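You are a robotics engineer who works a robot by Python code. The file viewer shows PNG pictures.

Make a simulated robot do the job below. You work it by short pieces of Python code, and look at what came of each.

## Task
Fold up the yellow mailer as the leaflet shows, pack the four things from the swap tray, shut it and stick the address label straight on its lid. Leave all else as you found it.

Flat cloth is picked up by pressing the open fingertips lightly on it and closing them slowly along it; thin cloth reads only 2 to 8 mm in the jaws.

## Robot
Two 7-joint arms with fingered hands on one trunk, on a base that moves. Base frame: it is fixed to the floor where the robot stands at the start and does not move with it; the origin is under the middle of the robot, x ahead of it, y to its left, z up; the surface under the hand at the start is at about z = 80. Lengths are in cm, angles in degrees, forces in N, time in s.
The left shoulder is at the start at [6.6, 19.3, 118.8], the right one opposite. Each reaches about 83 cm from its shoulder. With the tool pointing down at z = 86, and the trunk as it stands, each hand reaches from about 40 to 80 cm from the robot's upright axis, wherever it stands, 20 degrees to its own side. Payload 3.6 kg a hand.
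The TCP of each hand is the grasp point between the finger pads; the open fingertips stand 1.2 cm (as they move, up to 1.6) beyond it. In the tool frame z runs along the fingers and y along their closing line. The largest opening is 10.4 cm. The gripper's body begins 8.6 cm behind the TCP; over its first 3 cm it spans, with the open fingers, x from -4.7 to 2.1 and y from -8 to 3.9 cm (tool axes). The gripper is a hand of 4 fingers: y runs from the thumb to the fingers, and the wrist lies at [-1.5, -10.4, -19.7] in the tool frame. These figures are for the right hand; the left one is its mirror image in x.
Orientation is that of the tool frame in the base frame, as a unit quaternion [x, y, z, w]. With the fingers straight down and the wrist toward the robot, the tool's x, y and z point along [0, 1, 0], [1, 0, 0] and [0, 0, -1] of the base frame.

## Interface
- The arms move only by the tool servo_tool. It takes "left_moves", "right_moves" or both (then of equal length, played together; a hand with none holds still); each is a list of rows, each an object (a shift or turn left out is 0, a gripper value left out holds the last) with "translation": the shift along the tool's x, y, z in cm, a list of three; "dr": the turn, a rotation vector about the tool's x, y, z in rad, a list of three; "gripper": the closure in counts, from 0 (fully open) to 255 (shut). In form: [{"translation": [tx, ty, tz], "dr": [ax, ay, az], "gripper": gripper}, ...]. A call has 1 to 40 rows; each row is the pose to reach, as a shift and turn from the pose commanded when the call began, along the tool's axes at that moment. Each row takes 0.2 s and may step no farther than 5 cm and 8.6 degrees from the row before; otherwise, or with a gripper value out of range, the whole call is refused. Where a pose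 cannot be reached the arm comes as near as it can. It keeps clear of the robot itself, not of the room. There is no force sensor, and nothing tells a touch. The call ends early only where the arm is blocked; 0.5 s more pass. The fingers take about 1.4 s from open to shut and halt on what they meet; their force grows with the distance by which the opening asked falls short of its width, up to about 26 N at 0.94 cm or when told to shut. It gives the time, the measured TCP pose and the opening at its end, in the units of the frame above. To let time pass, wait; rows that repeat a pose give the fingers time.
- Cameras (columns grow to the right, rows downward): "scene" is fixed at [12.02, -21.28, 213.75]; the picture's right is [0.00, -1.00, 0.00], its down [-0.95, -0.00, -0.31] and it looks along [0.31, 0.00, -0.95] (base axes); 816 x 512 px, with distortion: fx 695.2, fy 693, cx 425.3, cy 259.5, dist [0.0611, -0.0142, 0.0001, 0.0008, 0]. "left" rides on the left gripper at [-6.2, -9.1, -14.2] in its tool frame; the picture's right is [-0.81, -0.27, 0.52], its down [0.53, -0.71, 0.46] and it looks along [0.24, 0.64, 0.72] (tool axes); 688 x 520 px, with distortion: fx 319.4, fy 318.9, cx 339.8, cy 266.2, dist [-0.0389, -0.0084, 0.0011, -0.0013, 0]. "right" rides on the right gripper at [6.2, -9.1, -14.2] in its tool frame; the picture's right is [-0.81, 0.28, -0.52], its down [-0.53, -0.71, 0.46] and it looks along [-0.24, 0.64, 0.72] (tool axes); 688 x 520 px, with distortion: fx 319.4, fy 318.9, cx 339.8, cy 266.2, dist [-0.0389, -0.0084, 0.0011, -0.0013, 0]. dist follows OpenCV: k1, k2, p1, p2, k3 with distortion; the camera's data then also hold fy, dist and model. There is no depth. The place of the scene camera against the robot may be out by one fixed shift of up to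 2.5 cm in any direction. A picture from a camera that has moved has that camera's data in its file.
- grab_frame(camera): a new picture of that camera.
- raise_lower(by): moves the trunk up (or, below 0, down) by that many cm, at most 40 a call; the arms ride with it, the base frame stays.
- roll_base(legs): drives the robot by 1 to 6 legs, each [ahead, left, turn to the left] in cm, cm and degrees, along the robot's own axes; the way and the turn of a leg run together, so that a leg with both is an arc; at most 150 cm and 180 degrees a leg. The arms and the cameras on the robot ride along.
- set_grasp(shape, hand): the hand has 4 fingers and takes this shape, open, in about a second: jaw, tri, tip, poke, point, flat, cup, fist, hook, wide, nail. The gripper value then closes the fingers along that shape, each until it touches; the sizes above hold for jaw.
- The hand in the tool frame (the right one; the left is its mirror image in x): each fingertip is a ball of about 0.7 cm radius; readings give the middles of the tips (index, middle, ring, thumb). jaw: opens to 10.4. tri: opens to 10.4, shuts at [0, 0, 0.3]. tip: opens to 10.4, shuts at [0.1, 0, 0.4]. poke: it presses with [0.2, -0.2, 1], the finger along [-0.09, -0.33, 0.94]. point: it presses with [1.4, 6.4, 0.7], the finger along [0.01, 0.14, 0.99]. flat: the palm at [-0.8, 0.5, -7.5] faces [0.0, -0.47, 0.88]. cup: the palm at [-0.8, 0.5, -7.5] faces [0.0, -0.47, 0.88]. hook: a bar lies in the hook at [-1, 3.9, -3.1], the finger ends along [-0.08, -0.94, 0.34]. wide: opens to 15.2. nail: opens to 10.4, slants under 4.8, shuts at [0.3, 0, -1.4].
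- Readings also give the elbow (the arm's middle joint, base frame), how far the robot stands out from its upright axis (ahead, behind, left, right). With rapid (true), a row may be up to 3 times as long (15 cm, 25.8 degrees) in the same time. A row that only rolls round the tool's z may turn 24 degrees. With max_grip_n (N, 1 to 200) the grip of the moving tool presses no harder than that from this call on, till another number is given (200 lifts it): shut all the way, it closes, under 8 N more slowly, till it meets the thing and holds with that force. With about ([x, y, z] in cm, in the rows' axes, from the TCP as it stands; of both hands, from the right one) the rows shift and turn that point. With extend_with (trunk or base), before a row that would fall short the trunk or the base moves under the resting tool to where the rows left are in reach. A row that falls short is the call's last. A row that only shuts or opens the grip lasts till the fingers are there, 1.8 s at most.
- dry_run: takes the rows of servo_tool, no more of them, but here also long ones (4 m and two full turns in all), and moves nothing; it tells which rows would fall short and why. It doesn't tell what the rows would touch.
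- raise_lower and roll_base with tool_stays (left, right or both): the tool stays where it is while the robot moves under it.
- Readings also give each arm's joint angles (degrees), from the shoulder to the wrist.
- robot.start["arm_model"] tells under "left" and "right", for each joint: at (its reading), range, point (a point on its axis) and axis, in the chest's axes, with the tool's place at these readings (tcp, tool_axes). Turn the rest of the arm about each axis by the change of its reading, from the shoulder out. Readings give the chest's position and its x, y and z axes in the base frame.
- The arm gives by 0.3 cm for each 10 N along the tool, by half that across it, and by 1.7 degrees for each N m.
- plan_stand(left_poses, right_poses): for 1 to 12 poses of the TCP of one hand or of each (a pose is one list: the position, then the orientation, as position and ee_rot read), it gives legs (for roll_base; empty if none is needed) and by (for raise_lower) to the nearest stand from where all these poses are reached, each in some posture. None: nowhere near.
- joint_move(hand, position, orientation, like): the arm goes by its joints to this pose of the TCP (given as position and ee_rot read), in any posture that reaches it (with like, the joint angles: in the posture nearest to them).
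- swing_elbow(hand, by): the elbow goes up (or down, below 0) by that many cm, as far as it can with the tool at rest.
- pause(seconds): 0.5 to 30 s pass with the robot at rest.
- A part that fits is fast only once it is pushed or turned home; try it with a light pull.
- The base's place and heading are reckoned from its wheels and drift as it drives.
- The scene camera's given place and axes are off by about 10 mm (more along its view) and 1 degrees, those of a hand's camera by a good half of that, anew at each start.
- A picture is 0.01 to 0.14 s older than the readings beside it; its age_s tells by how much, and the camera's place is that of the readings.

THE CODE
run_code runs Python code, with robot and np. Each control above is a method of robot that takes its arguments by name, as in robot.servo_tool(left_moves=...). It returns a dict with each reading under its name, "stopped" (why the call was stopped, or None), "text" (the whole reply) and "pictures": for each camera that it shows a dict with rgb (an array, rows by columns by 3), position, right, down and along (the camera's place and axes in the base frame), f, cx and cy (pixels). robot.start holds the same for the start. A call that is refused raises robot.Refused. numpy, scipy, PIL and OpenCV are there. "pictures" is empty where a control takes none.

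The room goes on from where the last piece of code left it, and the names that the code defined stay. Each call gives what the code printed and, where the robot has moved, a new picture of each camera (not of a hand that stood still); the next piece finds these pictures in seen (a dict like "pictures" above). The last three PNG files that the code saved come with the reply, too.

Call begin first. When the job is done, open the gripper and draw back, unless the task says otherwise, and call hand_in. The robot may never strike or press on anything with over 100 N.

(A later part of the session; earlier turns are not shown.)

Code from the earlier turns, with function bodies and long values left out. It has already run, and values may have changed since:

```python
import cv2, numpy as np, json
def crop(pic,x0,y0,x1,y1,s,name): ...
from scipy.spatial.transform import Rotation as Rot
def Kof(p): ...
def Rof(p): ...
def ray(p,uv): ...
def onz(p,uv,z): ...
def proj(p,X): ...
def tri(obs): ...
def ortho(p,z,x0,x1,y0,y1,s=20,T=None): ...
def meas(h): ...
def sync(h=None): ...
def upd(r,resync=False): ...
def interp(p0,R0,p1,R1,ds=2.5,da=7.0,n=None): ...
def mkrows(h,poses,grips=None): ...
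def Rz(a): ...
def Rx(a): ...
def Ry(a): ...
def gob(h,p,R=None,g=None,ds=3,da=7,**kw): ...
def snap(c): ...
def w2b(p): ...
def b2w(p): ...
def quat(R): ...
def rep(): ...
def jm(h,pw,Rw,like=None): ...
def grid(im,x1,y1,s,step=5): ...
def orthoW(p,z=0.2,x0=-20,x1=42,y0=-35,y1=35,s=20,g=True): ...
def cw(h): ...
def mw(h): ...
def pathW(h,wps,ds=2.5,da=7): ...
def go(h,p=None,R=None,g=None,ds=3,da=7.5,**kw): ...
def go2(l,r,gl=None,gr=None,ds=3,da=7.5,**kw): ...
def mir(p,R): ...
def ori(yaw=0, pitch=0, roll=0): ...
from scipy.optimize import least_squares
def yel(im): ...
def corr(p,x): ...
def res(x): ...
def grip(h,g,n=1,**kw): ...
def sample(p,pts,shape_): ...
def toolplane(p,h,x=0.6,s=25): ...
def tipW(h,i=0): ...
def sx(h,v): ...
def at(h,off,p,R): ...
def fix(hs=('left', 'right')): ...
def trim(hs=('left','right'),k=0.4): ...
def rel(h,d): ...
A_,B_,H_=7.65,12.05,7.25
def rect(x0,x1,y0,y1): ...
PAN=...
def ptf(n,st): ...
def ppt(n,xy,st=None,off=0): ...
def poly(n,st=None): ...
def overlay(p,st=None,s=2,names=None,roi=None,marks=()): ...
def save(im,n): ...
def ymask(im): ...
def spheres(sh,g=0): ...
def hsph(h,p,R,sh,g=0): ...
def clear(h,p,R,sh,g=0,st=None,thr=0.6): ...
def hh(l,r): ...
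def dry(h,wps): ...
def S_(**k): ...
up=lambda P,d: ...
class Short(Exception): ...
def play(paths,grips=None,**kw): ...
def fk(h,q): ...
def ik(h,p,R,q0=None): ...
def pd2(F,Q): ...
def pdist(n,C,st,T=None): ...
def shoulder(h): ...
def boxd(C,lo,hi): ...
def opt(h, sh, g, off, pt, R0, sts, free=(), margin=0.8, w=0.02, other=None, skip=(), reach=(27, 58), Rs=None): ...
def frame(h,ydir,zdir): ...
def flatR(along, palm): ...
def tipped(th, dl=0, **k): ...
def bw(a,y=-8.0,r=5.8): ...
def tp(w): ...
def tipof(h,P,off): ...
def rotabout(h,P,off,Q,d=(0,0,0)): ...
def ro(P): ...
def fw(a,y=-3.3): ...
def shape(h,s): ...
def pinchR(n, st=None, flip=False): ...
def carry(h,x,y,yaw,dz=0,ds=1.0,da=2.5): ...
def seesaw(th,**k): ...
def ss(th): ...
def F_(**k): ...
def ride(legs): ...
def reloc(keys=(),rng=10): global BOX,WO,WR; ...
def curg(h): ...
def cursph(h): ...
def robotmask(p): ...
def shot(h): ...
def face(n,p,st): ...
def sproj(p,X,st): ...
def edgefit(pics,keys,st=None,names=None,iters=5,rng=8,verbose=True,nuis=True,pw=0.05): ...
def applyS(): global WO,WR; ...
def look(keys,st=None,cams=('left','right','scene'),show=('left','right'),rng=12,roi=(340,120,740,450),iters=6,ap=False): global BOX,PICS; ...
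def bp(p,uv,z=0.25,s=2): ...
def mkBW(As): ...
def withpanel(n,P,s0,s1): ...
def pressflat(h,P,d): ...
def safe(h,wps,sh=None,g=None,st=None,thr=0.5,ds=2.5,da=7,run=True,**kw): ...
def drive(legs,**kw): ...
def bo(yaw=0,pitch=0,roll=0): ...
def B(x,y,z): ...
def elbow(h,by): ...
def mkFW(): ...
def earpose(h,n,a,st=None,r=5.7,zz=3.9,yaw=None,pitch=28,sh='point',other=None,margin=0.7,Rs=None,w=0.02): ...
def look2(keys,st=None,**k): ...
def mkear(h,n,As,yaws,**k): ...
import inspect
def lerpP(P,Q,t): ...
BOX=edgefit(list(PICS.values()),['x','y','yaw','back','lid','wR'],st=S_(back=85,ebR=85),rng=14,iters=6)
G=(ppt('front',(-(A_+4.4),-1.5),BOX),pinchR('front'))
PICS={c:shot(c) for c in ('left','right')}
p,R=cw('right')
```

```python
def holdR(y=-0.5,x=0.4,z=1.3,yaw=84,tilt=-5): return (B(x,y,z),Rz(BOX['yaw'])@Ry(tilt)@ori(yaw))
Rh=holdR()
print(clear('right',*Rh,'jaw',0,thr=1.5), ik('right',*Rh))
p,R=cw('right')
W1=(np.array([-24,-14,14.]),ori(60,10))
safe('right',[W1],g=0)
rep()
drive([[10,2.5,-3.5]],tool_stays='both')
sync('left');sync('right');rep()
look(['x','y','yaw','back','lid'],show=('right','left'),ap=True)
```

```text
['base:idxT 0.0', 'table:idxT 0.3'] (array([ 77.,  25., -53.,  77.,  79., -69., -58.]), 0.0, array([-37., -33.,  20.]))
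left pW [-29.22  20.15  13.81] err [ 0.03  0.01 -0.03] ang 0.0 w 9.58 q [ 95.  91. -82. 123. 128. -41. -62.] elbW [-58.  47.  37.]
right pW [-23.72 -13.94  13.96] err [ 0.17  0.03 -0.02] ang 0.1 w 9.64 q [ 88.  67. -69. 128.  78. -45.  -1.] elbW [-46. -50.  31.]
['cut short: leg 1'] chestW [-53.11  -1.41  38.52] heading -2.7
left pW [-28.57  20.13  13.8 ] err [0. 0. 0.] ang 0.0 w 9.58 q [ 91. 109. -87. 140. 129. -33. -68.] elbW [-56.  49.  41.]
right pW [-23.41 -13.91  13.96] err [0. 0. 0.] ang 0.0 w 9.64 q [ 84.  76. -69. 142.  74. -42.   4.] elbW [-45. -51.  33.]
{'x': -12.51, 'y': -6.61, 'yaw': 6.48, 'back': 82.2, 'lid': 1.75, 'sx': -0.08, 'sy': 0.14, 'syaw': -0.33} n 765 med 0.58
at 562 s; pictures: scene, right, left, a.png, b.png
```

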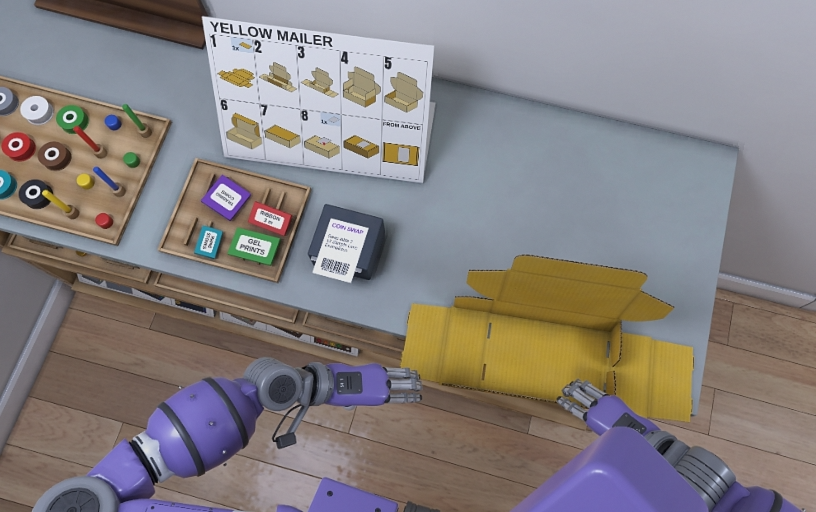

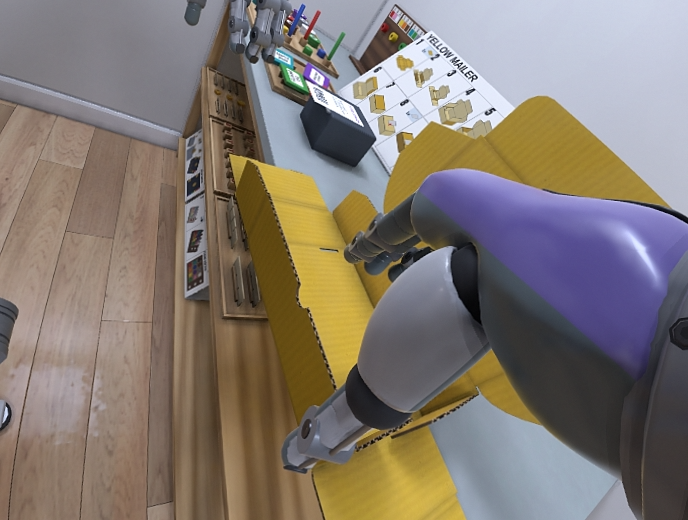

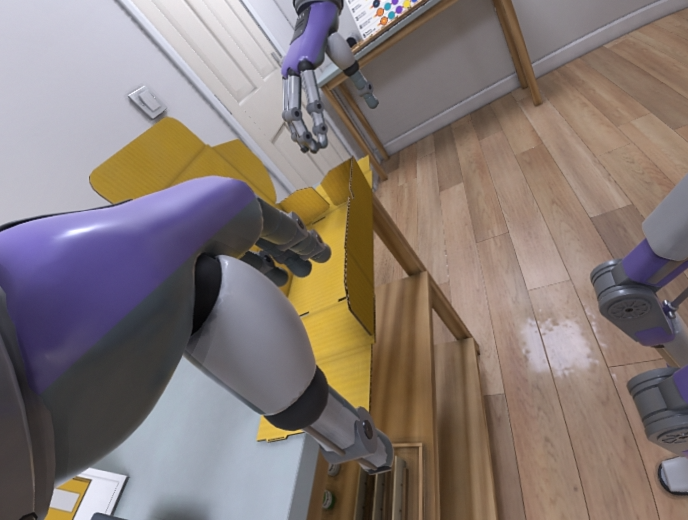

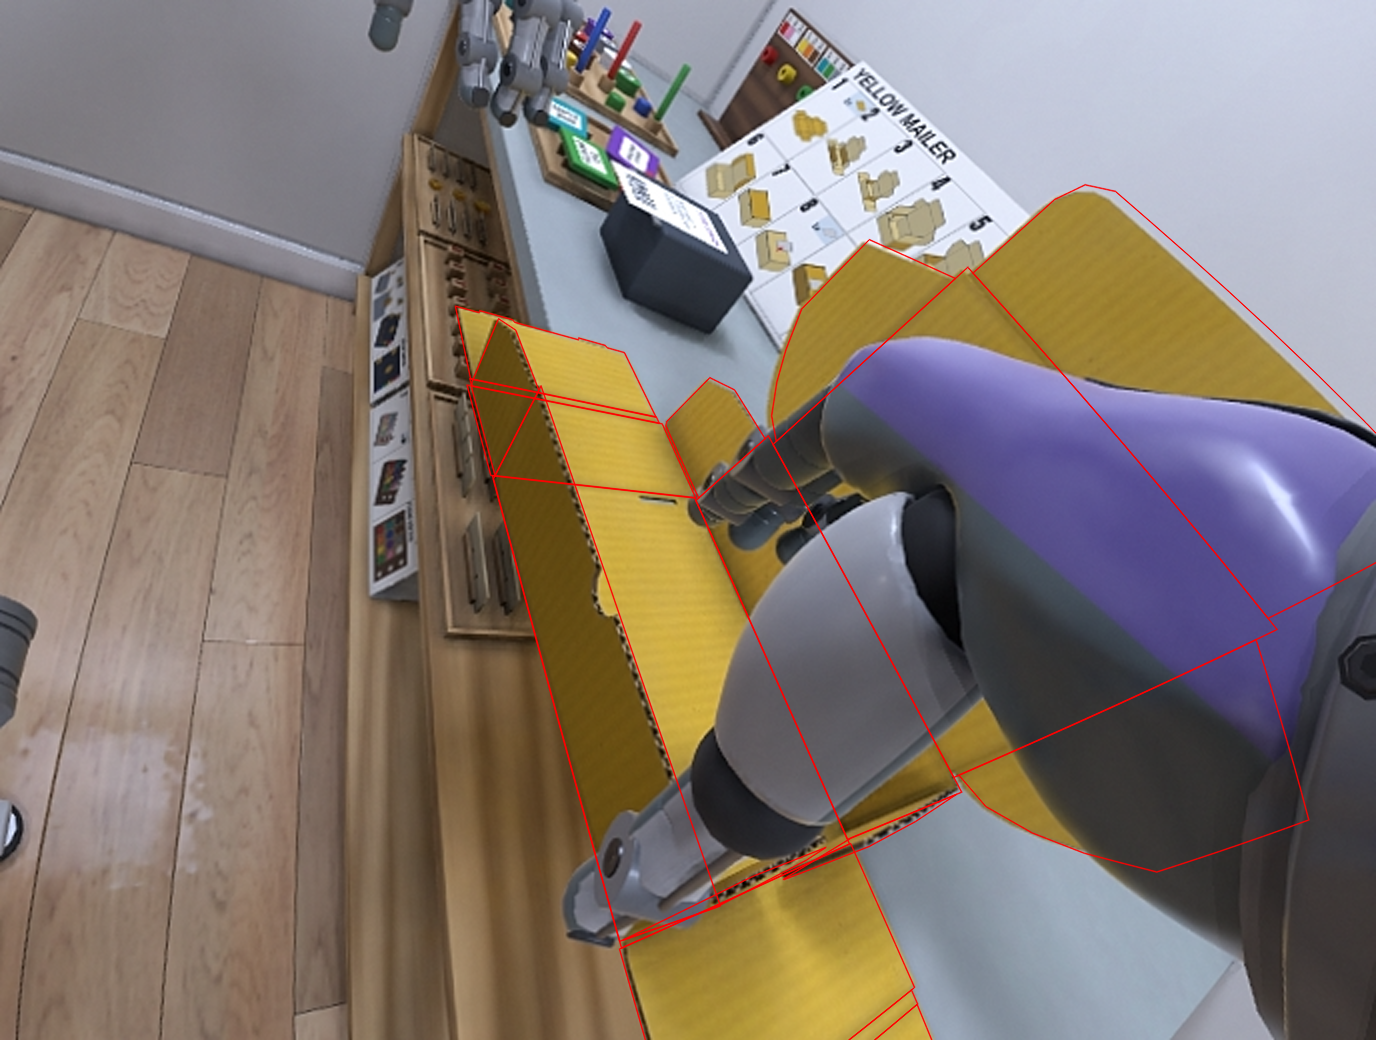

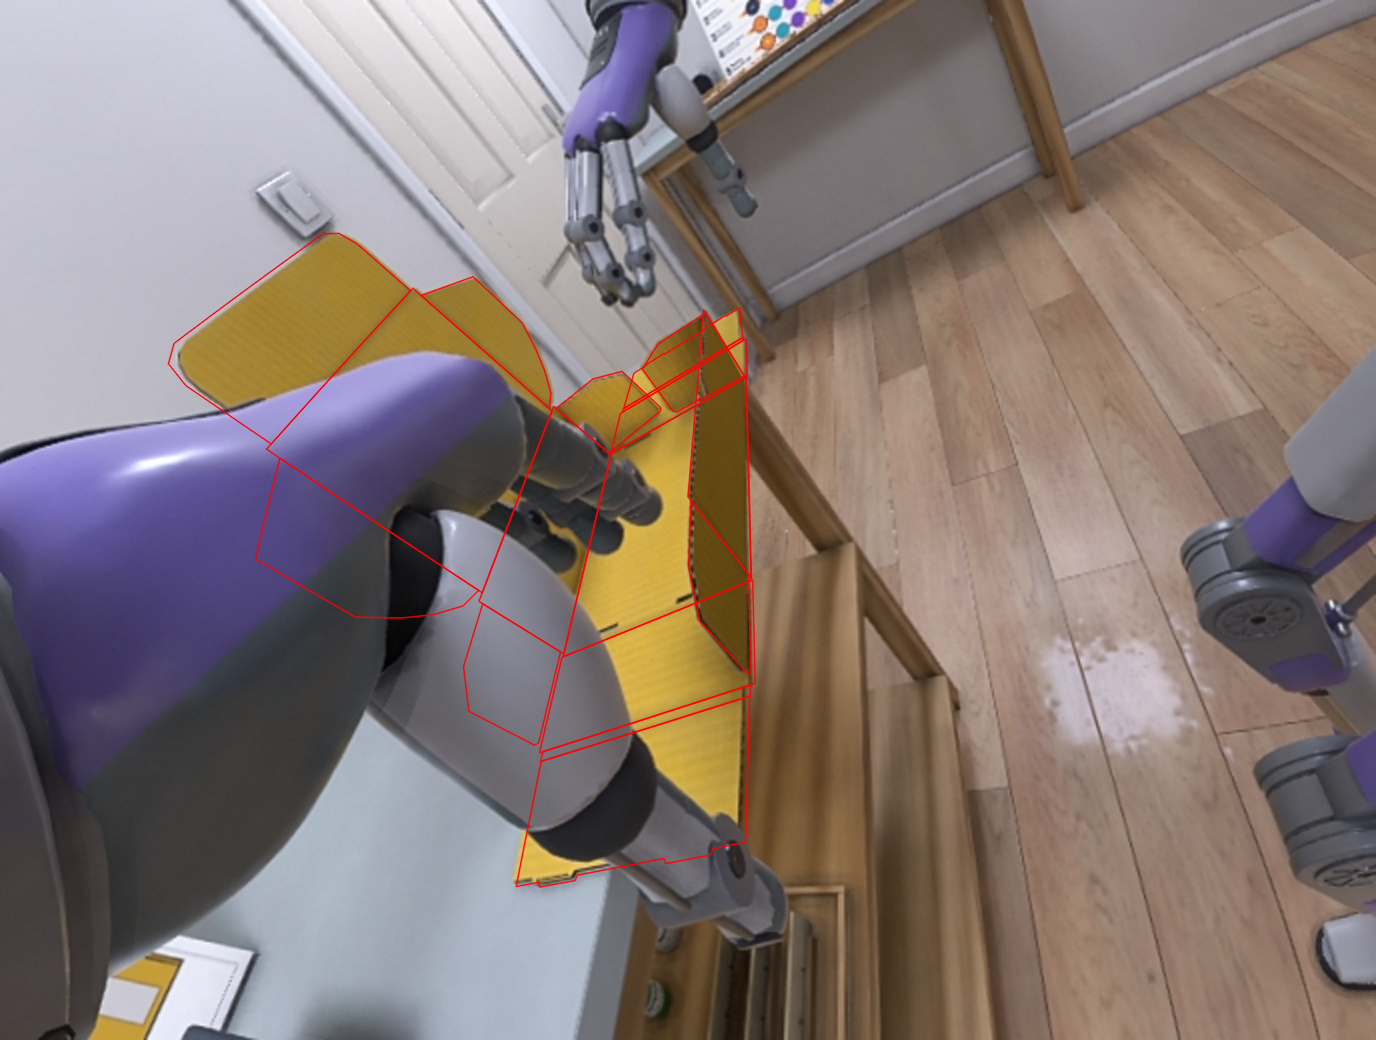

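```python
Rh=holdR()
safe('right',[up(Rh,[-2,0,10]),up(Rh,[0,0,4]),Rh],thr=-0.2)
go('right',*up(Rh,[0,0,-0.55]),ds=0.4)
rep()
oth=cursph('right')
print('front');EF=mkear('left','efL',(-14,0,25,50,75,100,112,122),[-45,-85],other=oth,zz=3.2)
print('back');EB=mkear('left','ebL',(-14,0,25,50,75,100,112,122),[-100,-75],other=oth,zz=2.6)
```

```text
left pW [-28.6   20.39  13.96] err [-0.07 -0.05  0.16] ang 0.0 w 9.58 q [ 91. 109. -87. 140. 129. -33. -68.] elbW [-55.  49.  41.]
right pW [-12.17  -6.83   1.15] err [0.01 0.02 0.4 ] ang 0.9 w 9.49 q [ 84.  40. -76.  99.  86. -53. -46.] elbW [-31. -39.  24.]
front
-14 [-27.92  14.1    0.3 ] (array([  61.,   82., -105.,  136.,  110.,   38.,  -65.]), 0.0) []
0 [-26.62  14.62   0.37] (array([  63.,   83., -104.,  135.,  111.,   35.,  -63.]), 0.0) ['efL:idxT 0.0']
25 [-23.46  15.16   0.5 ] (array([  69.,   83., -100.,  128.,   99.,   21.,  -48.]), 0.0) ['efL:idxT 0.0']
50 [-20.43  14.54   0.61] (array([  87.,   79., -112.,  121.,   71.,   14.,  -17.]), 0.01) ['efL:idxT 0.0']
75 [-17.99  12.93   0.69] (array([  50.,   73.,  -63.,  115.,  150.,  -14., -100.]), 0.0) ['efL:idxT 0.0']
100 [-16.46  10.67   0.72] (array([ 64.,  68., -74., 108., 145., -22., -96.]), 0.0) ['efL:idxT 0.0']
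112 [-16.1    9.49   0.71] (array([ 68.,  66., -76., 106., 143., -25., -94.]), 0.0) ['efL:idxT 0.0']
122 [-15.99   8.51   0.69] (array([ 70.,  63., -78., 104., 142., -28., -94.]), 0.0) ['efL:idxT 0.0']
back
-14 [-2.53 17.49  0.2 ] (array([  89.,   40.,  -80.,   44.,  141.,  -76., -108.]), 0.01) ['DISP:flange 1.7']
0 [-4.5  17.85  0.33] (array([ 90.,  39., -82.,  43., 141., -80., -98.]), 0.01) ['ebL:idxT 0.0', 'DISP:flange 1.7']
25 [-6.87 17.35  0.54] (array([  84.,   53.,  -79.,   68.,  144.,  -62., -102.]), 0.0) ['ebL:idxT 0.0', 'DISP:flange 1.7']
50 [-9.47 15.82  0.41] (array([  77.,   59.,  -77.,   79.,  149.,  -52., -103.]), 0.0) ['ebL:idxT 0.0', 'DISP:flange 1.7']
75 [-11.16  13.64   0.51] (array([  73.,   62.,  -76.,   89.,  149.,  -42., -100.]), 0.0) ['ebL:idxT 0.0']
100 [-11.87  11.16   0.58] (array([ 71.,  62., -75.,  97., 146., -31., -95.]), 0.0) ['ebL:idxT 0.0']
112 [-11.82   9.97   0.56] (array([ 70.,  62., -75.,  99., 143., -26., -92.]), 0.0) ['ebL:idxT 0.0']
122 [-11.61   9.04   0.51] (array([ 70.,  61., -75., 101., 141., -22., -88.]), 0.0) ['ebL:idxT 0.0']
at 568 s; pictures: scene, right
```

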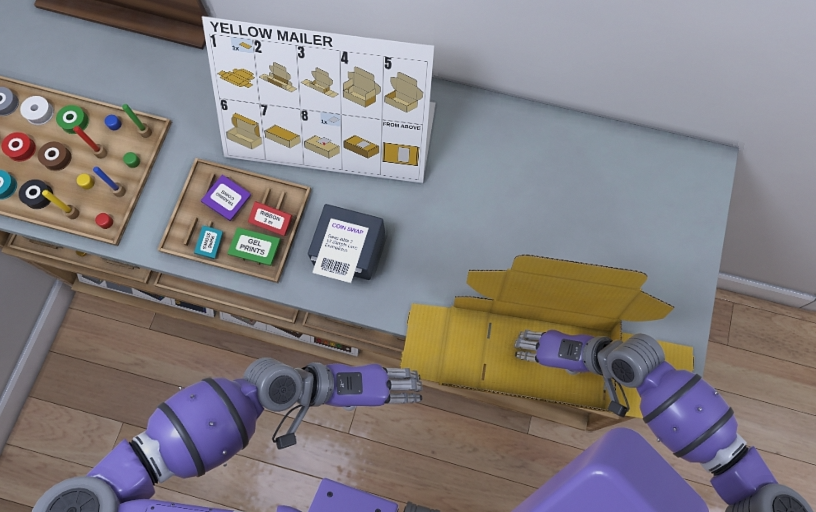

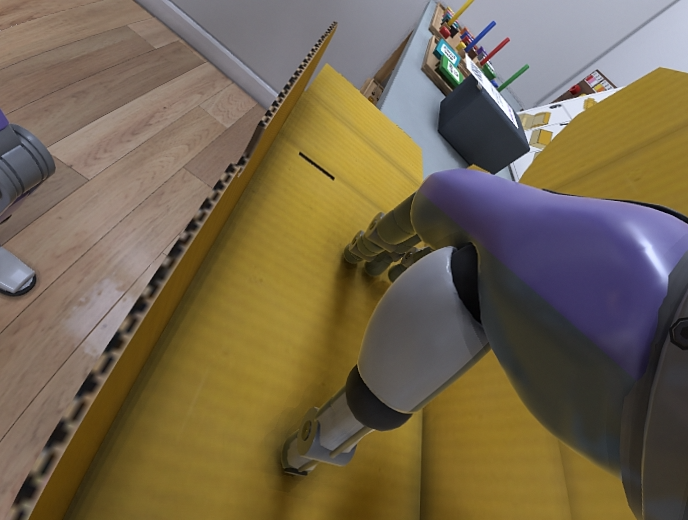

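```python
pr=shot('right');ps=shot('scene')
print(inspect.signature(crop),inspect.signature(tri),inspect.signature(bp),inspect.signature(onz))
def cropim(p,x0,y0,x1,y1,s): return cv2.resize(p['rgb'][y0:y1,x0:x1],None,fx=s,fy=s,interpolation=cv2.INTER_CUBIC)
save(cropim(pr,400,20,560,200,6),'a');save(cropim(ps,290,185,410,300,9),'b')
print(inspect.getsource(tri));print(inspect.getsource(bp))
```

```text
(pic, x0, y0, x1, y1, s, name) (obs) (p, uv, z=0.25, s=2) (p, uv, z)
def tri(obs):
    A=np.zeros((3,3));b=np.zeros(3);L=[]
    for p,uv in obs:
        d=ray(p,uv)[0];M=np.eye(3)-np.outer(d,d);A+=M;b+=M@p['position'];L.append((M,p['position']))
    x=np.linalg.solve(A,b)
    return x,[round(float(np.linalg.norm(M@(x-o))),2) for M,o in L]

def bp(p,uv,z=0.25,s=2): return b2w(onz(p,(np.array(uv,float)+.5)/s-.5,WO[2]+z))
at 570 s; pictures: a.png, b.png
```

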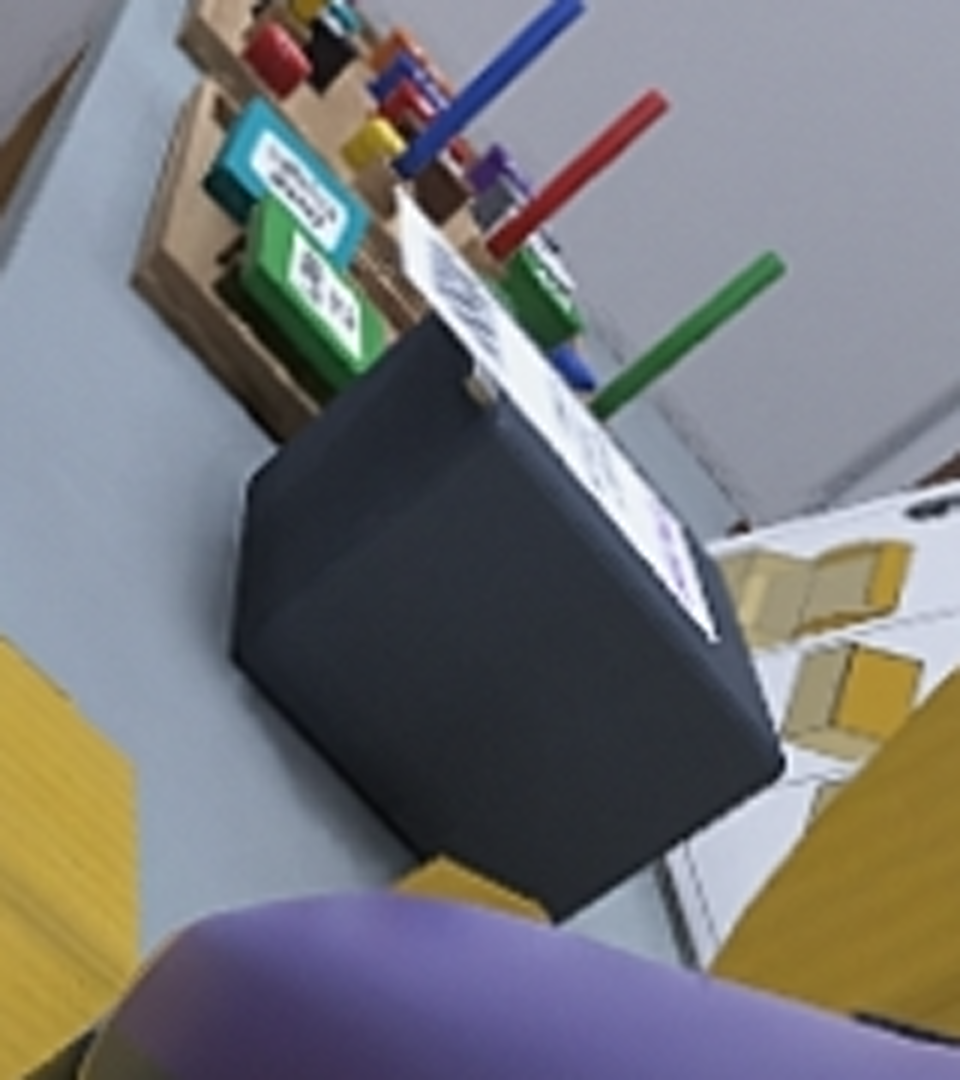

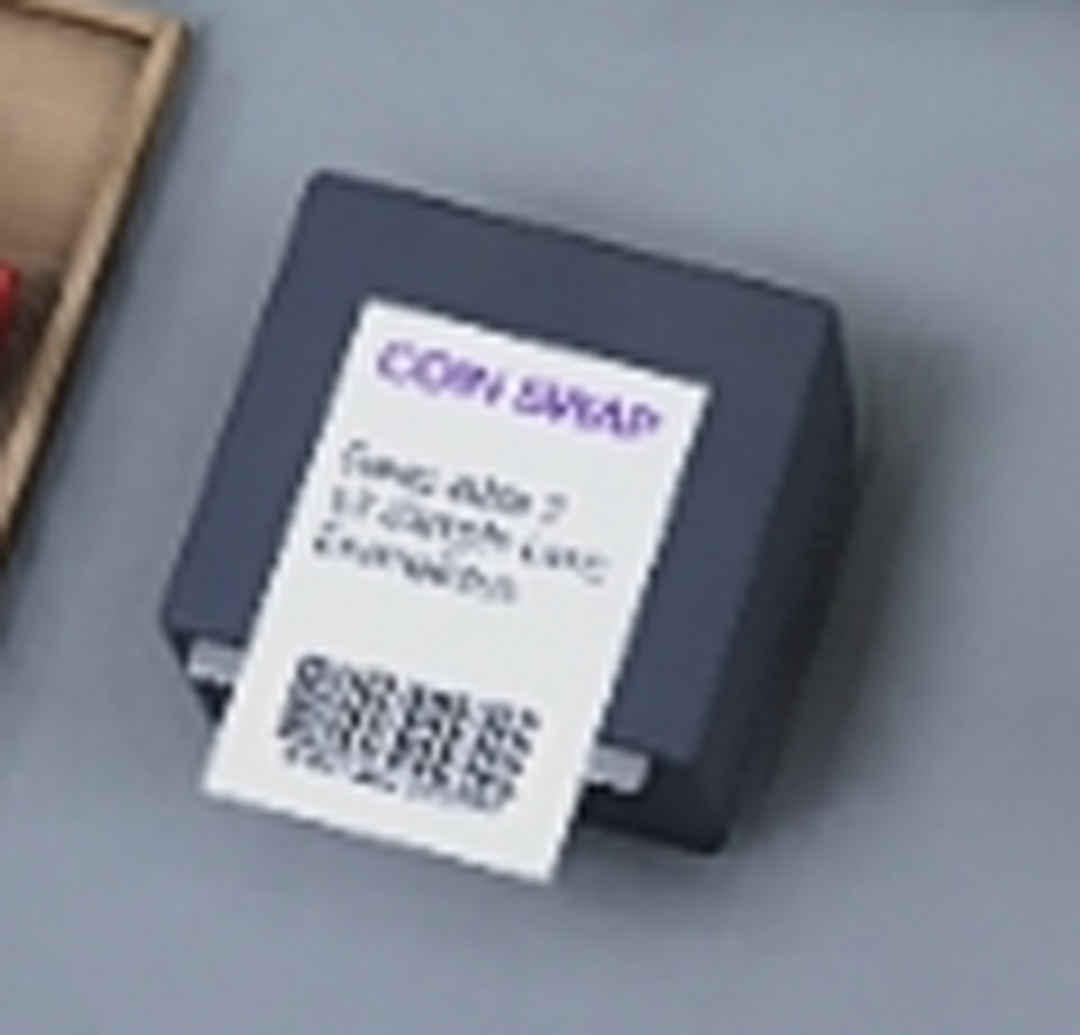

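```python
def uvc(uv,x0,y0,s): return (np.array(uv,float)+.5)/s-.5+[x0,y0]
pts={'lab BR':((718,642),(712,385)),'lab FR':((410,282),(552,885)),'lab FL':((397,185),(200,792)),'top BR':((788,768),(835,300)),'top FR':((497,405),(698,760)),'bot FR':((233,657),(722,850)),'bot BR':((558,925),(862,415)),'top BL':((712,545),(315,170))}
for k,(a,b) in pts.items():
    x,e=tri([(pr,uvc(a,400,20,6)),(ps,uvc(b,290,185,9))]);print(k,b2w(x),e)
```

```text
lab BR [ 2.2  32.74  7.18] [0.14, 0.14]
lab FR [-9.04 32.74  7.05] [0.12, 0.12]
lab FL [-9.15 40.46  7.06] [0.0, 0.0]
top BR [ 4.87 30.78  6.95] [0.11, 0.11]
top FR [-6.01 30.63  7.17] [0.23, 0.23]
bot FR [-5.78 30.69 -0.17] [0.08, 0.08]
bot BR [ 4.55 30.33  1.13] [0.02, 0.02]
top BL [ 4.45 42.49  7.16] [0.41, 0.41]
at 570 s; pictures: none, as the robot has not moved
```

```python
n,c,r=spheres('point',0)
for a,b,d in zip(n,c,r): print(a,np.round(b,1),d)
```

```text
idx [ 0.8  3.5 -7.9] 0.9
idx [ 0.9  4.1 -6.6] 0.9000000000000001
idx [ 1.   4.7 -5.2] 0.9
idx [ 1.1  5.3 -3.9] 0.9
idx [ 1.2  5.6 -3.1] 0.8666666666666667
idx [ 1.2  5.8 -2.2] 0.8333333333333334
idx [ 1.3  6.1 -1.4] 0.8
idx [ 1.3  6.2 -0.9] 0.7666666666666667
idx [ 1.3  6.2 -0.4] 0.7333333333333334
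idxT [1.4 6.3 0. ] 0.7
mid [-1.   3.5 -7.9] 0.9
mid [-1.   3.3 -6.2] 0.9000000000000001
mid [-1.   3.2 -4.6] 0.9
mid [-1.1  3.  -2.9] 0.9
mid [-1.1  2.2 -2.9] 0.8666666666666667
mid [-1.1  1.4 -3. ] 0.8333333333333334
mid [-1.1  0.6 -3. ] 0.8
mid [-1.1  0.3 -3.6] 0.7666666666666667
mid [-1.1 -0.1 -4.1] 0.7333333333333334
midT [-1.1 -0.4 -4.7] 0.7
ring [-2.9  3.5 -7.9] 0.9
ring [-2.9  3.3 -6.2] 0.9000000000000001
ring [-2.9  3.2 -4.6] 0.9
ring [-2.8  3.  -2.9] 0.9
ring [-2.8  2.2 -2.9] 0.8666666666666667
ring [-2.8  1.4 -3. ] 0.8333333333333334
ring [-2.8  0.6 -3. ] 0.8
ring [-2.8  0.3 -3.6] 0.7666666666666667
ring [-2.8 -0.1 -4.1] 0.7333333333333334
ringT [-2.8 -0.4 -4.7] 0.7
thb [ 0.6 -2.  -8.5] 1.9
thb [ 0.7 -1.9 -7.3] 1.6500000000000001
thb [ 0.9 -1.7 -6. ] 1.4
thb [ 1.  -1.6 -4.8] 1.15
thb [ 1.2 -0.7 -4.1] 1.05
thb [ 1.3  0.2 -3.3] 0.95
thb [ 1.5  1.1 -2.6] 0.85
thb [ 1.6  1.7 -2.6] 0.8
thb [ 1.7  2.4 -2.7] 0.75
thbT [ 1.8  3.  -2.7] 0.7
palm [-2.7  1.3 -8.4] 2.0
palm [-2.7 -1.  -9.4] 2.0
palm [ -2.7  -3.5 -11.6] 2.0
palm [-1.1  1.3 -8.4] 2.0
palm [-1.1 -1.  -9.4] 2.0
palm [ -1.1  -3.5 -11.6] 2.0
palm [ 0.3  1.3 -8.4] 2.0
palm [ 0.3 -1.  -9.4] 2.0
palm [  0.3  -3.5 -11.6] 2.0
flange [ -1.5  -6.3 -14.3] 3.6
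wrist [ -1.5 -10.4 -19.7] 5.0
cam [  6.4  -9.6 -14.8] 2.0
cam [  3.   -8.3 -15. ] 1.2
at 570 s; pictures: none, as the robot has not moved
```

```python
OBS={'DISP':([-6.2,30.4,0],[5,42.7,7.2]),'LABEL':([-9.2,32.6,6.8],[2.4,40.6,7.3]),'LEAF':([16,25,0],[37,70,30])}
def clear(h,p,R,sh,g=0,st=None,thr=0.6):
    st=st or BOX;n,C,r=hsph(h,p,R,sh,g);out=[]
    for k in PAN:
        d=pdist(k,C,st)-r;i=np.argmin(d)
        if d[i]<thr: out.append(f'{k}:{n[i]} {d[i]:.1f}')
    d=boxd(C,np.array([-15.1,-35.3,-100]),np.array([100,200,0]))-r;i=np.argmin(d)
    if d[i]<thr: out.append(f'table:{n[i]} {d[i]:.1f}')
    for k,(lo,hi) in OBS.items():
        d=boxd(C,np.array(lo),np.array(hi))-r;i=np.argmin(d)
        if d[i]<2: out.append(f'{k}:{n[i]} {d[i]:.1f}')
    return out
def opt(h,sh,g,off,pt,R0,sts,free=(),margin=0.8,w=0.02,other=None,skip=(),reach=(27,58),Rs=None,om=2.5):
    n,c,r=spheres(sh,g);c=c*sx(h,[1,1,1])-sx(h,off);wr=sx(h,[-1.5,-10.4,-19.7])-sx(h,off);so=shoulder(h)
    m=np.array([0. if k in free else 1. for k in n]);mg=np.minimum(margin,0.15*np.linalg.norm(c,axis=1))
    TT=[(k,s,ptf(k,s)) for s in sts for k in PAN if k not in skip]
    def f(v):
        R=Rot.from_rotvec(np.radians(v)).as_matrix()@R0;C=c@R.T+pt
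        d=np.min([pdist(k,C,s,T) for k,s,T in TT],0)-r
        dt=np.min([boxd(C,[-15.1,-35.3,-100],[100,200,0])]+[boxd(C,*o)-om for o in OBS.values()],0)-r
        L=np.linalg.norm(R@wr+pt-so)
        o=[np.maximum(0,mg-d)*m,np.maximum(0,mg-dt)*m*2,[max(0,L-reach[1]),max(0,reach[0]-L)],v*w]
        if other is not None:
            _,C2,r2=other;o.append(np.maximum(0,2.0-(np.linalg.norm(C[:,None]-C2[None],axis=2)-r[:,None]-r2[None]).min(1)))
        return np.concatenate(o)
    s=least_squares(f,np.zeros(3) if Rs is None else np.degrees(Rot.from_matrix(Rs@R0.T).as_rotvec()),diff_step=None,max_nfev=40,x_scale=10)
    R=Rot.from_rotvec(np.radians(s.x)).as_matrix()@R0
    return at(h,off,pt,R)
print('back');EB=mkear('left','ebL',(-14,0,25,50,75,100,112,122),[-92,-75],other=oth,zz=2.6,pitch=15)
print('front');EF=mkear('left','efL',(-14,0,25,50,75,100,112,122),[-50,-80],other=oth,zz=3.0,pitch=20)
```

```text
back
-14 [-3.42 17.93  0.96] (array([ 91.,  50., -84.,  65., 136., -60., -92.]), 0.0) []
0 [-4.49 18.08  1.07] (array([ 94.,  40., -86.,  48., 136., -77., -90.]), 0.01) ['ebL:idxT 0.0']
25 [-7.53 17.71  1.29] (array([ 89.,  56., -85.,  76., 136., -56., -86.]), 0.0) ['ebL:idxT 0.0']
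50 [-10.    16.31   1.64] (array([ 88.,  63., -86.,  92., 132., -41., -81.]), 0.0) ['ebL:idxT 0.0']
75 [-11.6   14.15   1.84] (array([ 88.,  65., -89., 100., 127., -33., -72.]), 0.0) ['ebL:idxT 0.0']
100 [-12.18  11.64   1.91] (array([ 91.,  64., -93., 105., 119., -26., -60.]), 0.0) ['ebL:idxT 0.0']
112 [-12.07  10.45   1.88] (array([ 93.,  63., -96., 106., 114., -22., -54.]), 0.0) ['ebL:idxT 0.0']
122 [-11.81   9.52   1.84] (array([ 94.,  62., -98., 107., 109., -20., -47.]), 0.0) ['ebL:idxT 0.0']
front
-14 [-27.69  14.64   0.8 ] (array([  70.,   86., -105.,  138.,  128.,   25.,  -78.]), 0.0) []
0 [-26.45  15.15   0.97] (array([  72.,   86., -104.,  138.,  134.,   24.,  -82.]), 0.0) ['efL:idxT 0.0']
25 [-23.41  15.57   1.11] (array([  79.,   85., -104.,  131.,  138.,   11.,  -83.]), 0.0) ['efL:idxT 0.0']
50 [-20.53  14.86   1.22] (array([  94.,   80., -114.,  125.,  135.,    3.,  -77.]), 0.0) ['efL:idxT 0.0']
75 [-18.25  13.21   1.3 ] (array([  88.,   76., -102.,  120.,  119.,   -6.,  -62.]), 0.0) ['efL:idxT 0.0']
100 [-16.89  10.97   1.32] (array([ 85.,  70., -95., 115., 120., -13., -64.]), 0.0) ['efL:idxT 0.0']
112 [-16.61   9.8    1.31] (array([ 85.,  68., -94., 114., 121., -16., -65.]), 0.0) ['efL:idxT 0.0']
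122 [-16.57   8.84   1.3 ] (array([ 86.,  66., -95., 113., 122., -17., -67.]), 0.0) ['efL:idxT 0.0']
at 570 s; pictures: none, as the robot has not moved
```

```python
elbow('left',-8)
shape('left','point')
P0=EF[-14]
safe('left',[up(P0,[-2,3,6]),P0])
rep()
PICS={c:shot(c) for c in ('left','right')}
save(overlay(PICS['left']),'a');save(overlay(PICS['right']),'b')
```

```text
left [ 135.  113. -121.  141.  114.  -48.  -54.] [-58.15  48.19  33.2 ]
DRY left ['left hand would fall short: row 2, 3, 4, 5 (row 2: joint 4 at its end (1 is at the shoulder); short by 1.0 cm and 3.0 degrees; another posture of the arm reaches the last pose; with extend_with the robot looks for a place from which the rows are in reach)']
Traceback (most recent call last):
  File "code91", line 4, in <module>
    safe('left',[up(P0,[-2,3,6]),P0])
    ~~~~^^^^^^^^^^^^^^^^^^^^^^^^^^^^^
  File "code57", line 13, in safe
    if 'every row' not in t[0]: print('DRY',h,[l for l in t if 'fingertips at' not in l]);raise Short()
                                                                                          ^^^^^^^^^^^^^
Short
at 577 s; pictures: scene, right, left
```

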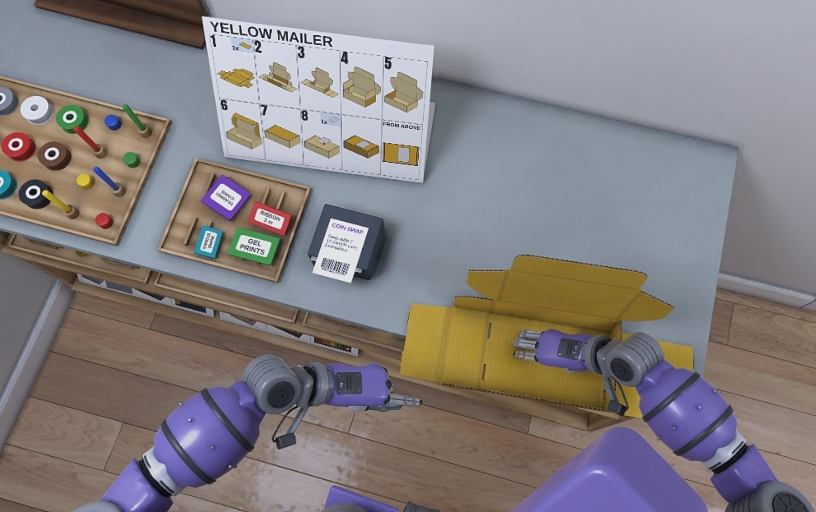

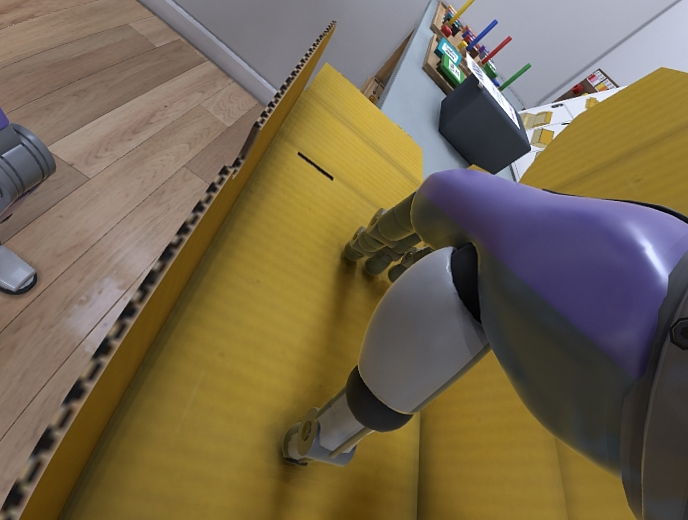

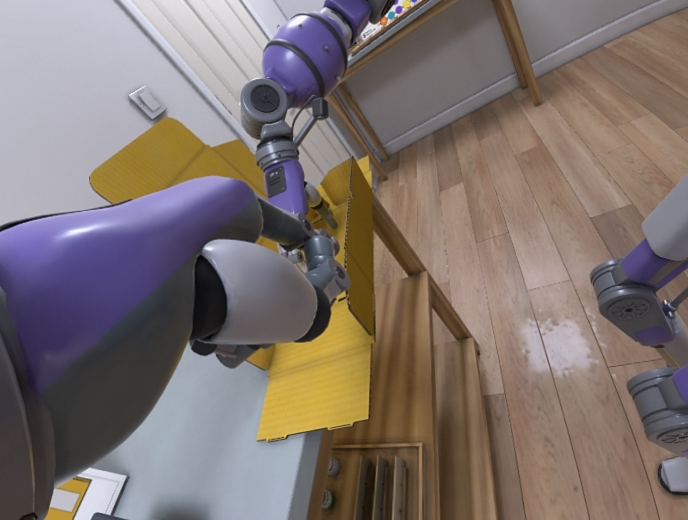

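```python
elbow('left',8);sync('left')
P0=EF[-14]
p,R=cw('left')
for wp in ([up(P0,[0,5,8]),up(P0,[0,3,3]),P0],[(p+[0,0,-8],R),(P0[0]+[0,2,0],R),P0]):
    try:
        safe('left',wp,run=False);print('ok')
    except Short: pass
```

```text
left [ 92. 109. -88. 140. 128. -33. -67.] [-55.65  48.8   40.86]
DRY left ['left hand would fall short: row 4 (row 4: joint 4 at its end (1 is at the shoulder); short by 1.3 cm and 7.0 degrees; another posture of the arm reaches the last pose; with extend_with the robot looks for a place from which the rows are in reach)']
ok
at 582 s; pictures: scene
```

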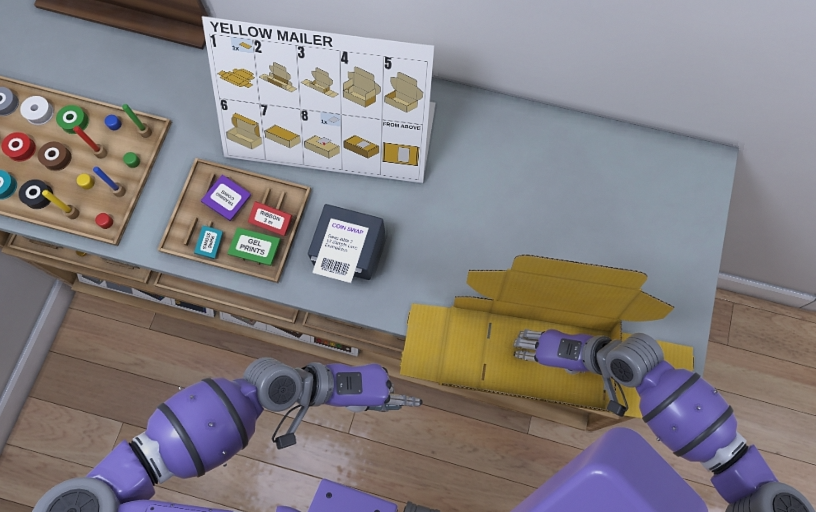

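```python
safe('left',[(p+[0,0,-8],R),(P0[0]+[0,2,0],R),P0])
rep()
print(dry('left',[EF[a] for a in (0,25,50,75,100,112,122)]))
look(['x','y','yaw','back','lid','front'])
```

```text
left pW [-27.69  14.63   0.56] err [-0.   -0.   -0.14] ang 0.2 w 0.0 q [  79.   85. -115.  138.  127.   26.  -76.] elbW [-46.  49.  33.]
right pW [-12.03  -6.62   1.2 ] err [0.15 0.24 0.45] ang 0.9 w 9.16 q [ 85.  40. -77.  99.  87. -53. -46.] elbW [-31. -40.  25.]
['every row is in reach']
{'x': -12.17, 'y': -6.72, 'yaw': 6.08, 'back': 81.43, 'lid': 2.69, 'front': 84.5, 'sx': -0.5, 'sy': 0.31, 'syaw': -0.06} n 605 med 0.6
at 588 s; pictures: scene, left, a.png, b.png
```

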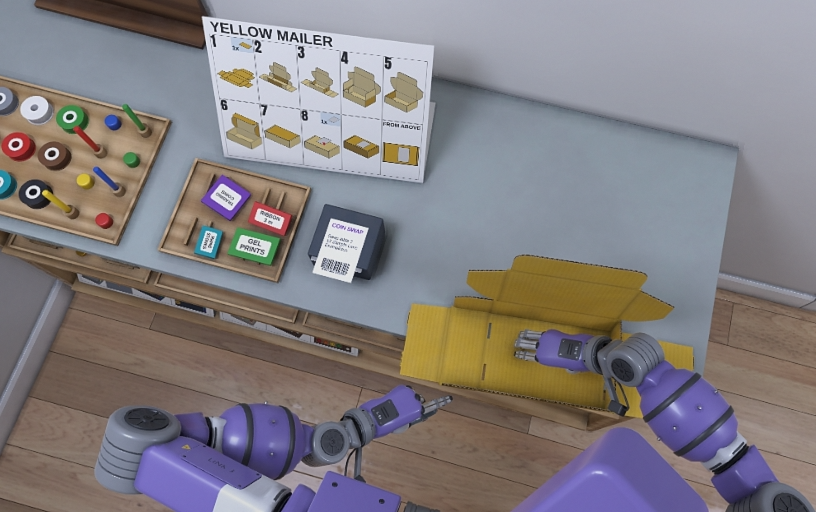

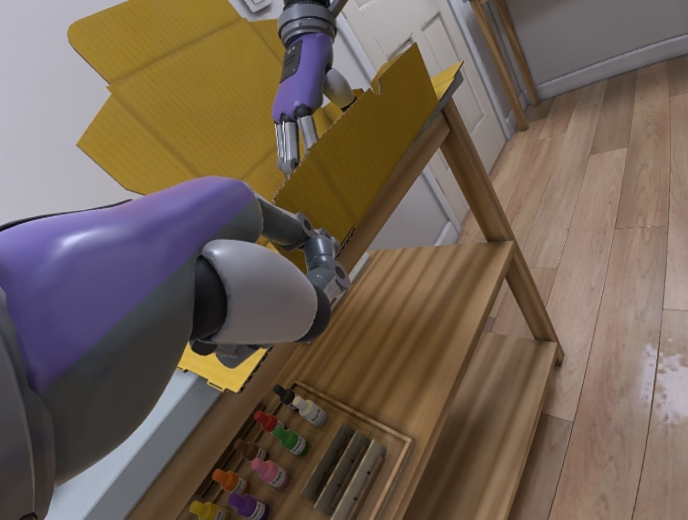

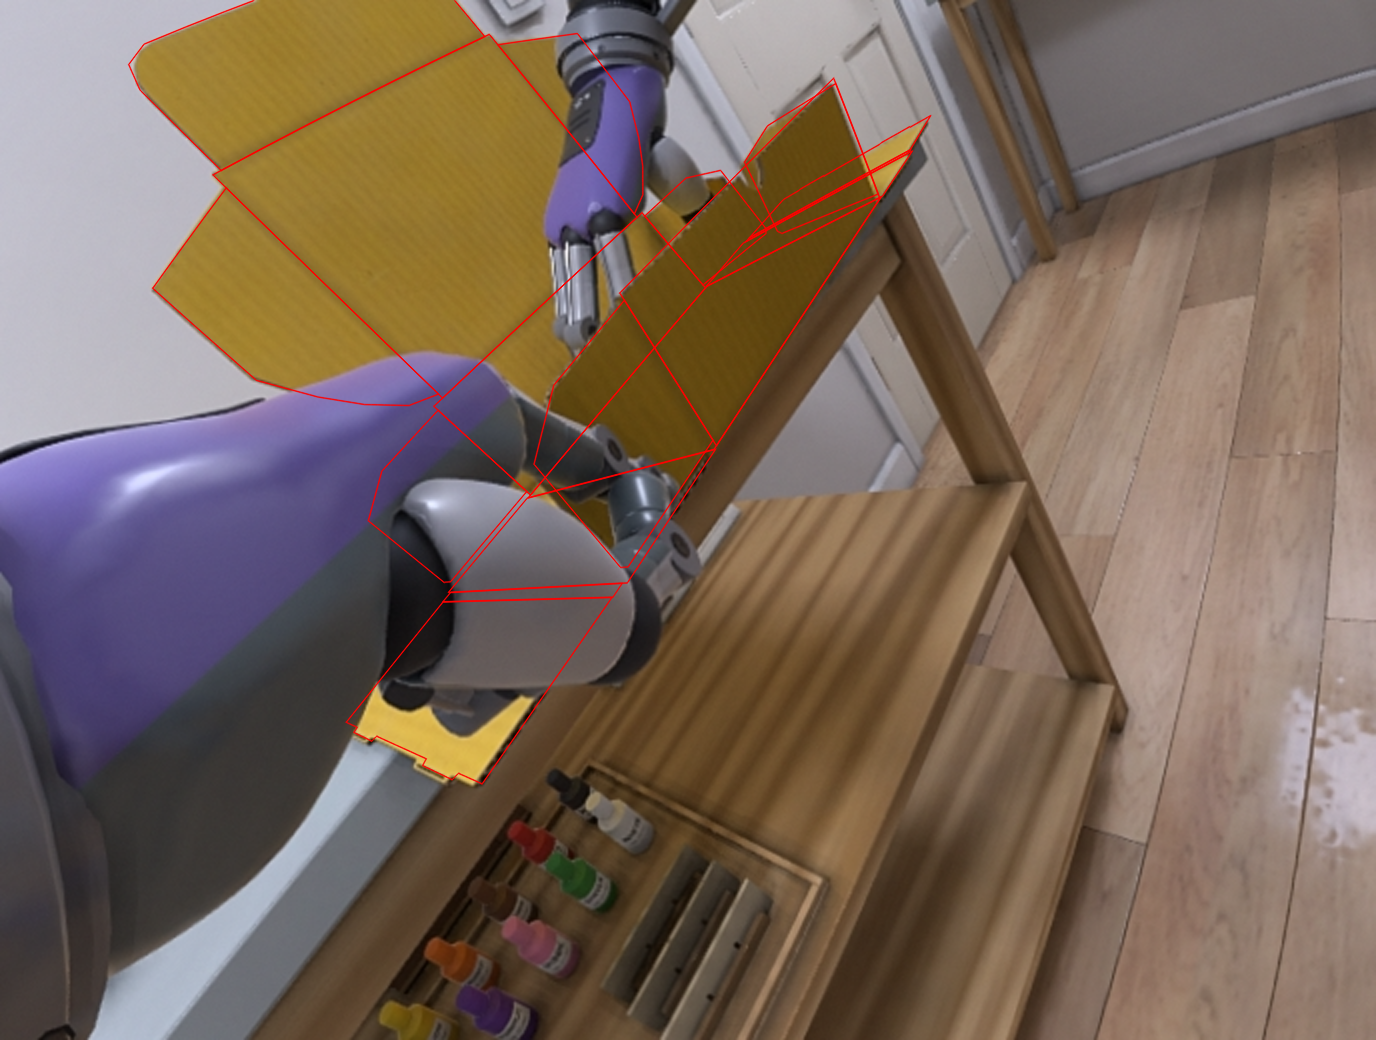

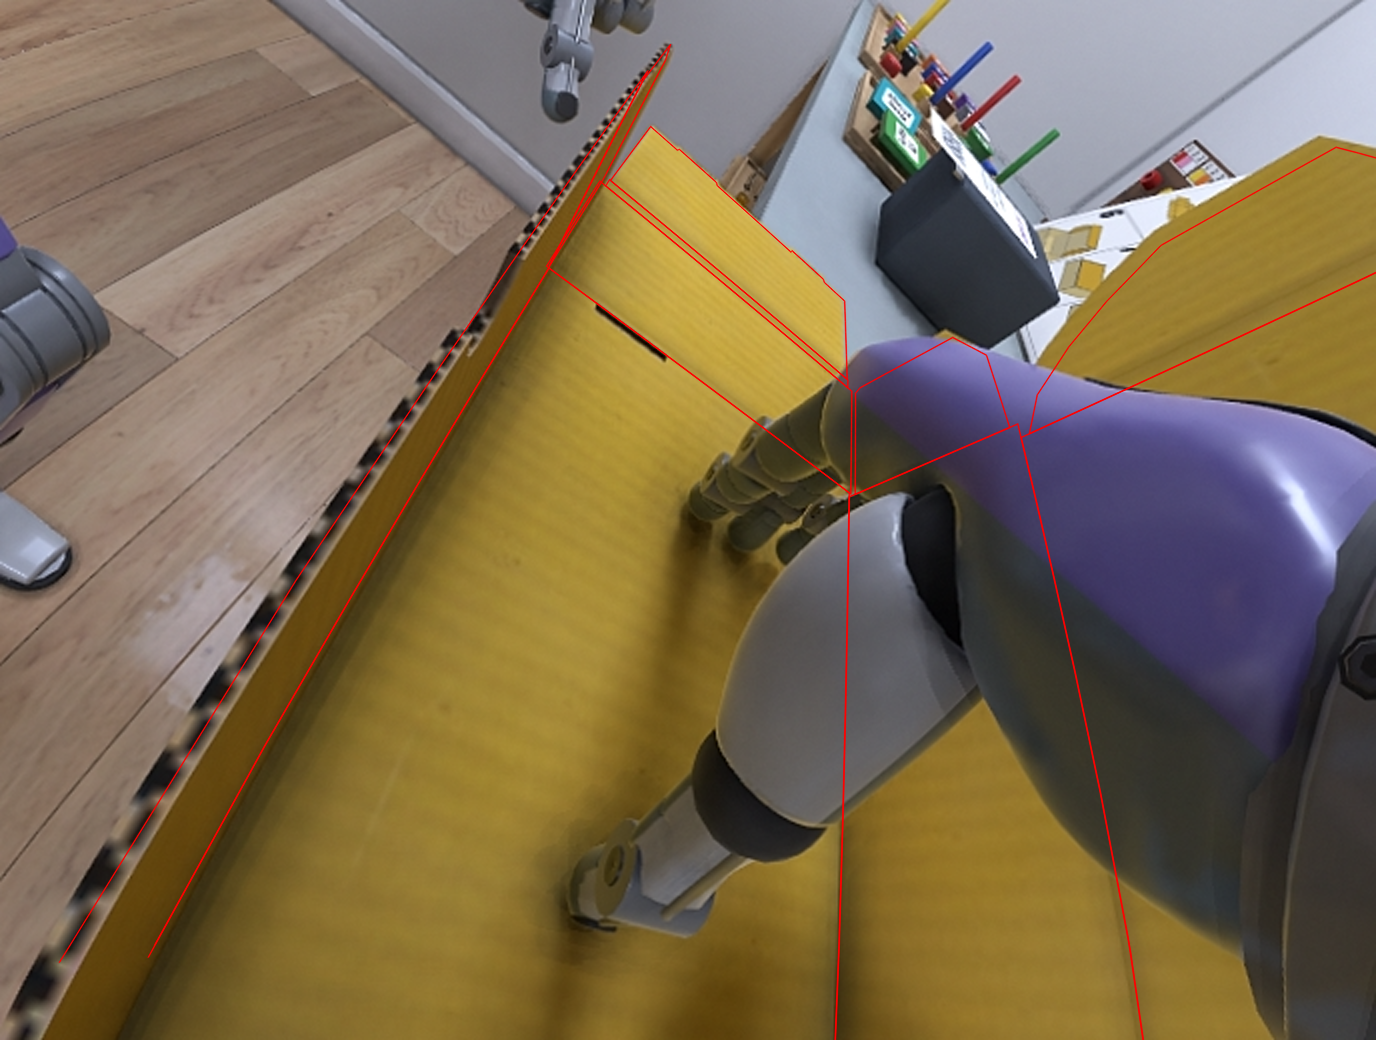

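```python
BOX['front']=87
def mkear2(h,n,As,yaws,zs,st=None,**k):
    E={}
    for a in As:
        P,s=earpose(h,n,a,st=st,yaw=np.interp(a,[0,124],yaws),zz=np.interp(a,[60,124],zs),**k);E[a]=P
        c=[x for x in clear(h,*P,'point',0,s) if 'idxT' not in x]
        if c: print(a,c)
    return E
EF=mkear2('left','efL',(0,25,50,75,100,112,121),[-50,-80],[3.6,2.8],other=oth,pitch=20)
play({'left':pathW('left',[EF[a] for a in (0,25,50,75,100,112,121,121)],0.8,6)})
rep();s1=shot('right')
play({'left':pathW('left',[up(EF[112],[0,0,-.2]),up(EF[100],[0,0,-.4]),up(EF[75],[0,0,-.6]),up(EF[75],[0,4,2])],1.0,6)})
look(['x','y','yaw','back','lid','front'],st=S_(efL=88),show=('left','right'))
save(overlay(s1,S_(efL=121)),'c')
```

```text
left pW [-16.05   8.58   0.93] err [ 0.02 -0.04 -0.21] ang 0.2 w 9.62 q [  99.   64. -110.  112.  138.  -12.  -80.] elbW [-34.  44.  31.]
right pW [-12.15  -6.84   1.25] err [0.03 0.01 0.5 ] ang 0.7 w 9.09 q [ 86.  40. -77.  99.  86. -53. -45.] elbW [-31. -39.  24.]
{'x': -12.13, 'y': -6.55, 'yaw': 6.06, 'back': 81.23, 'lid': 2.88, 'front': 87.27, 'sx': -0.57, 'sy': 0.09, 'syaw': 0.12} n 612 med 0.63
at 600 s; pictures: scene, left, a.png, b.png, c.png
```

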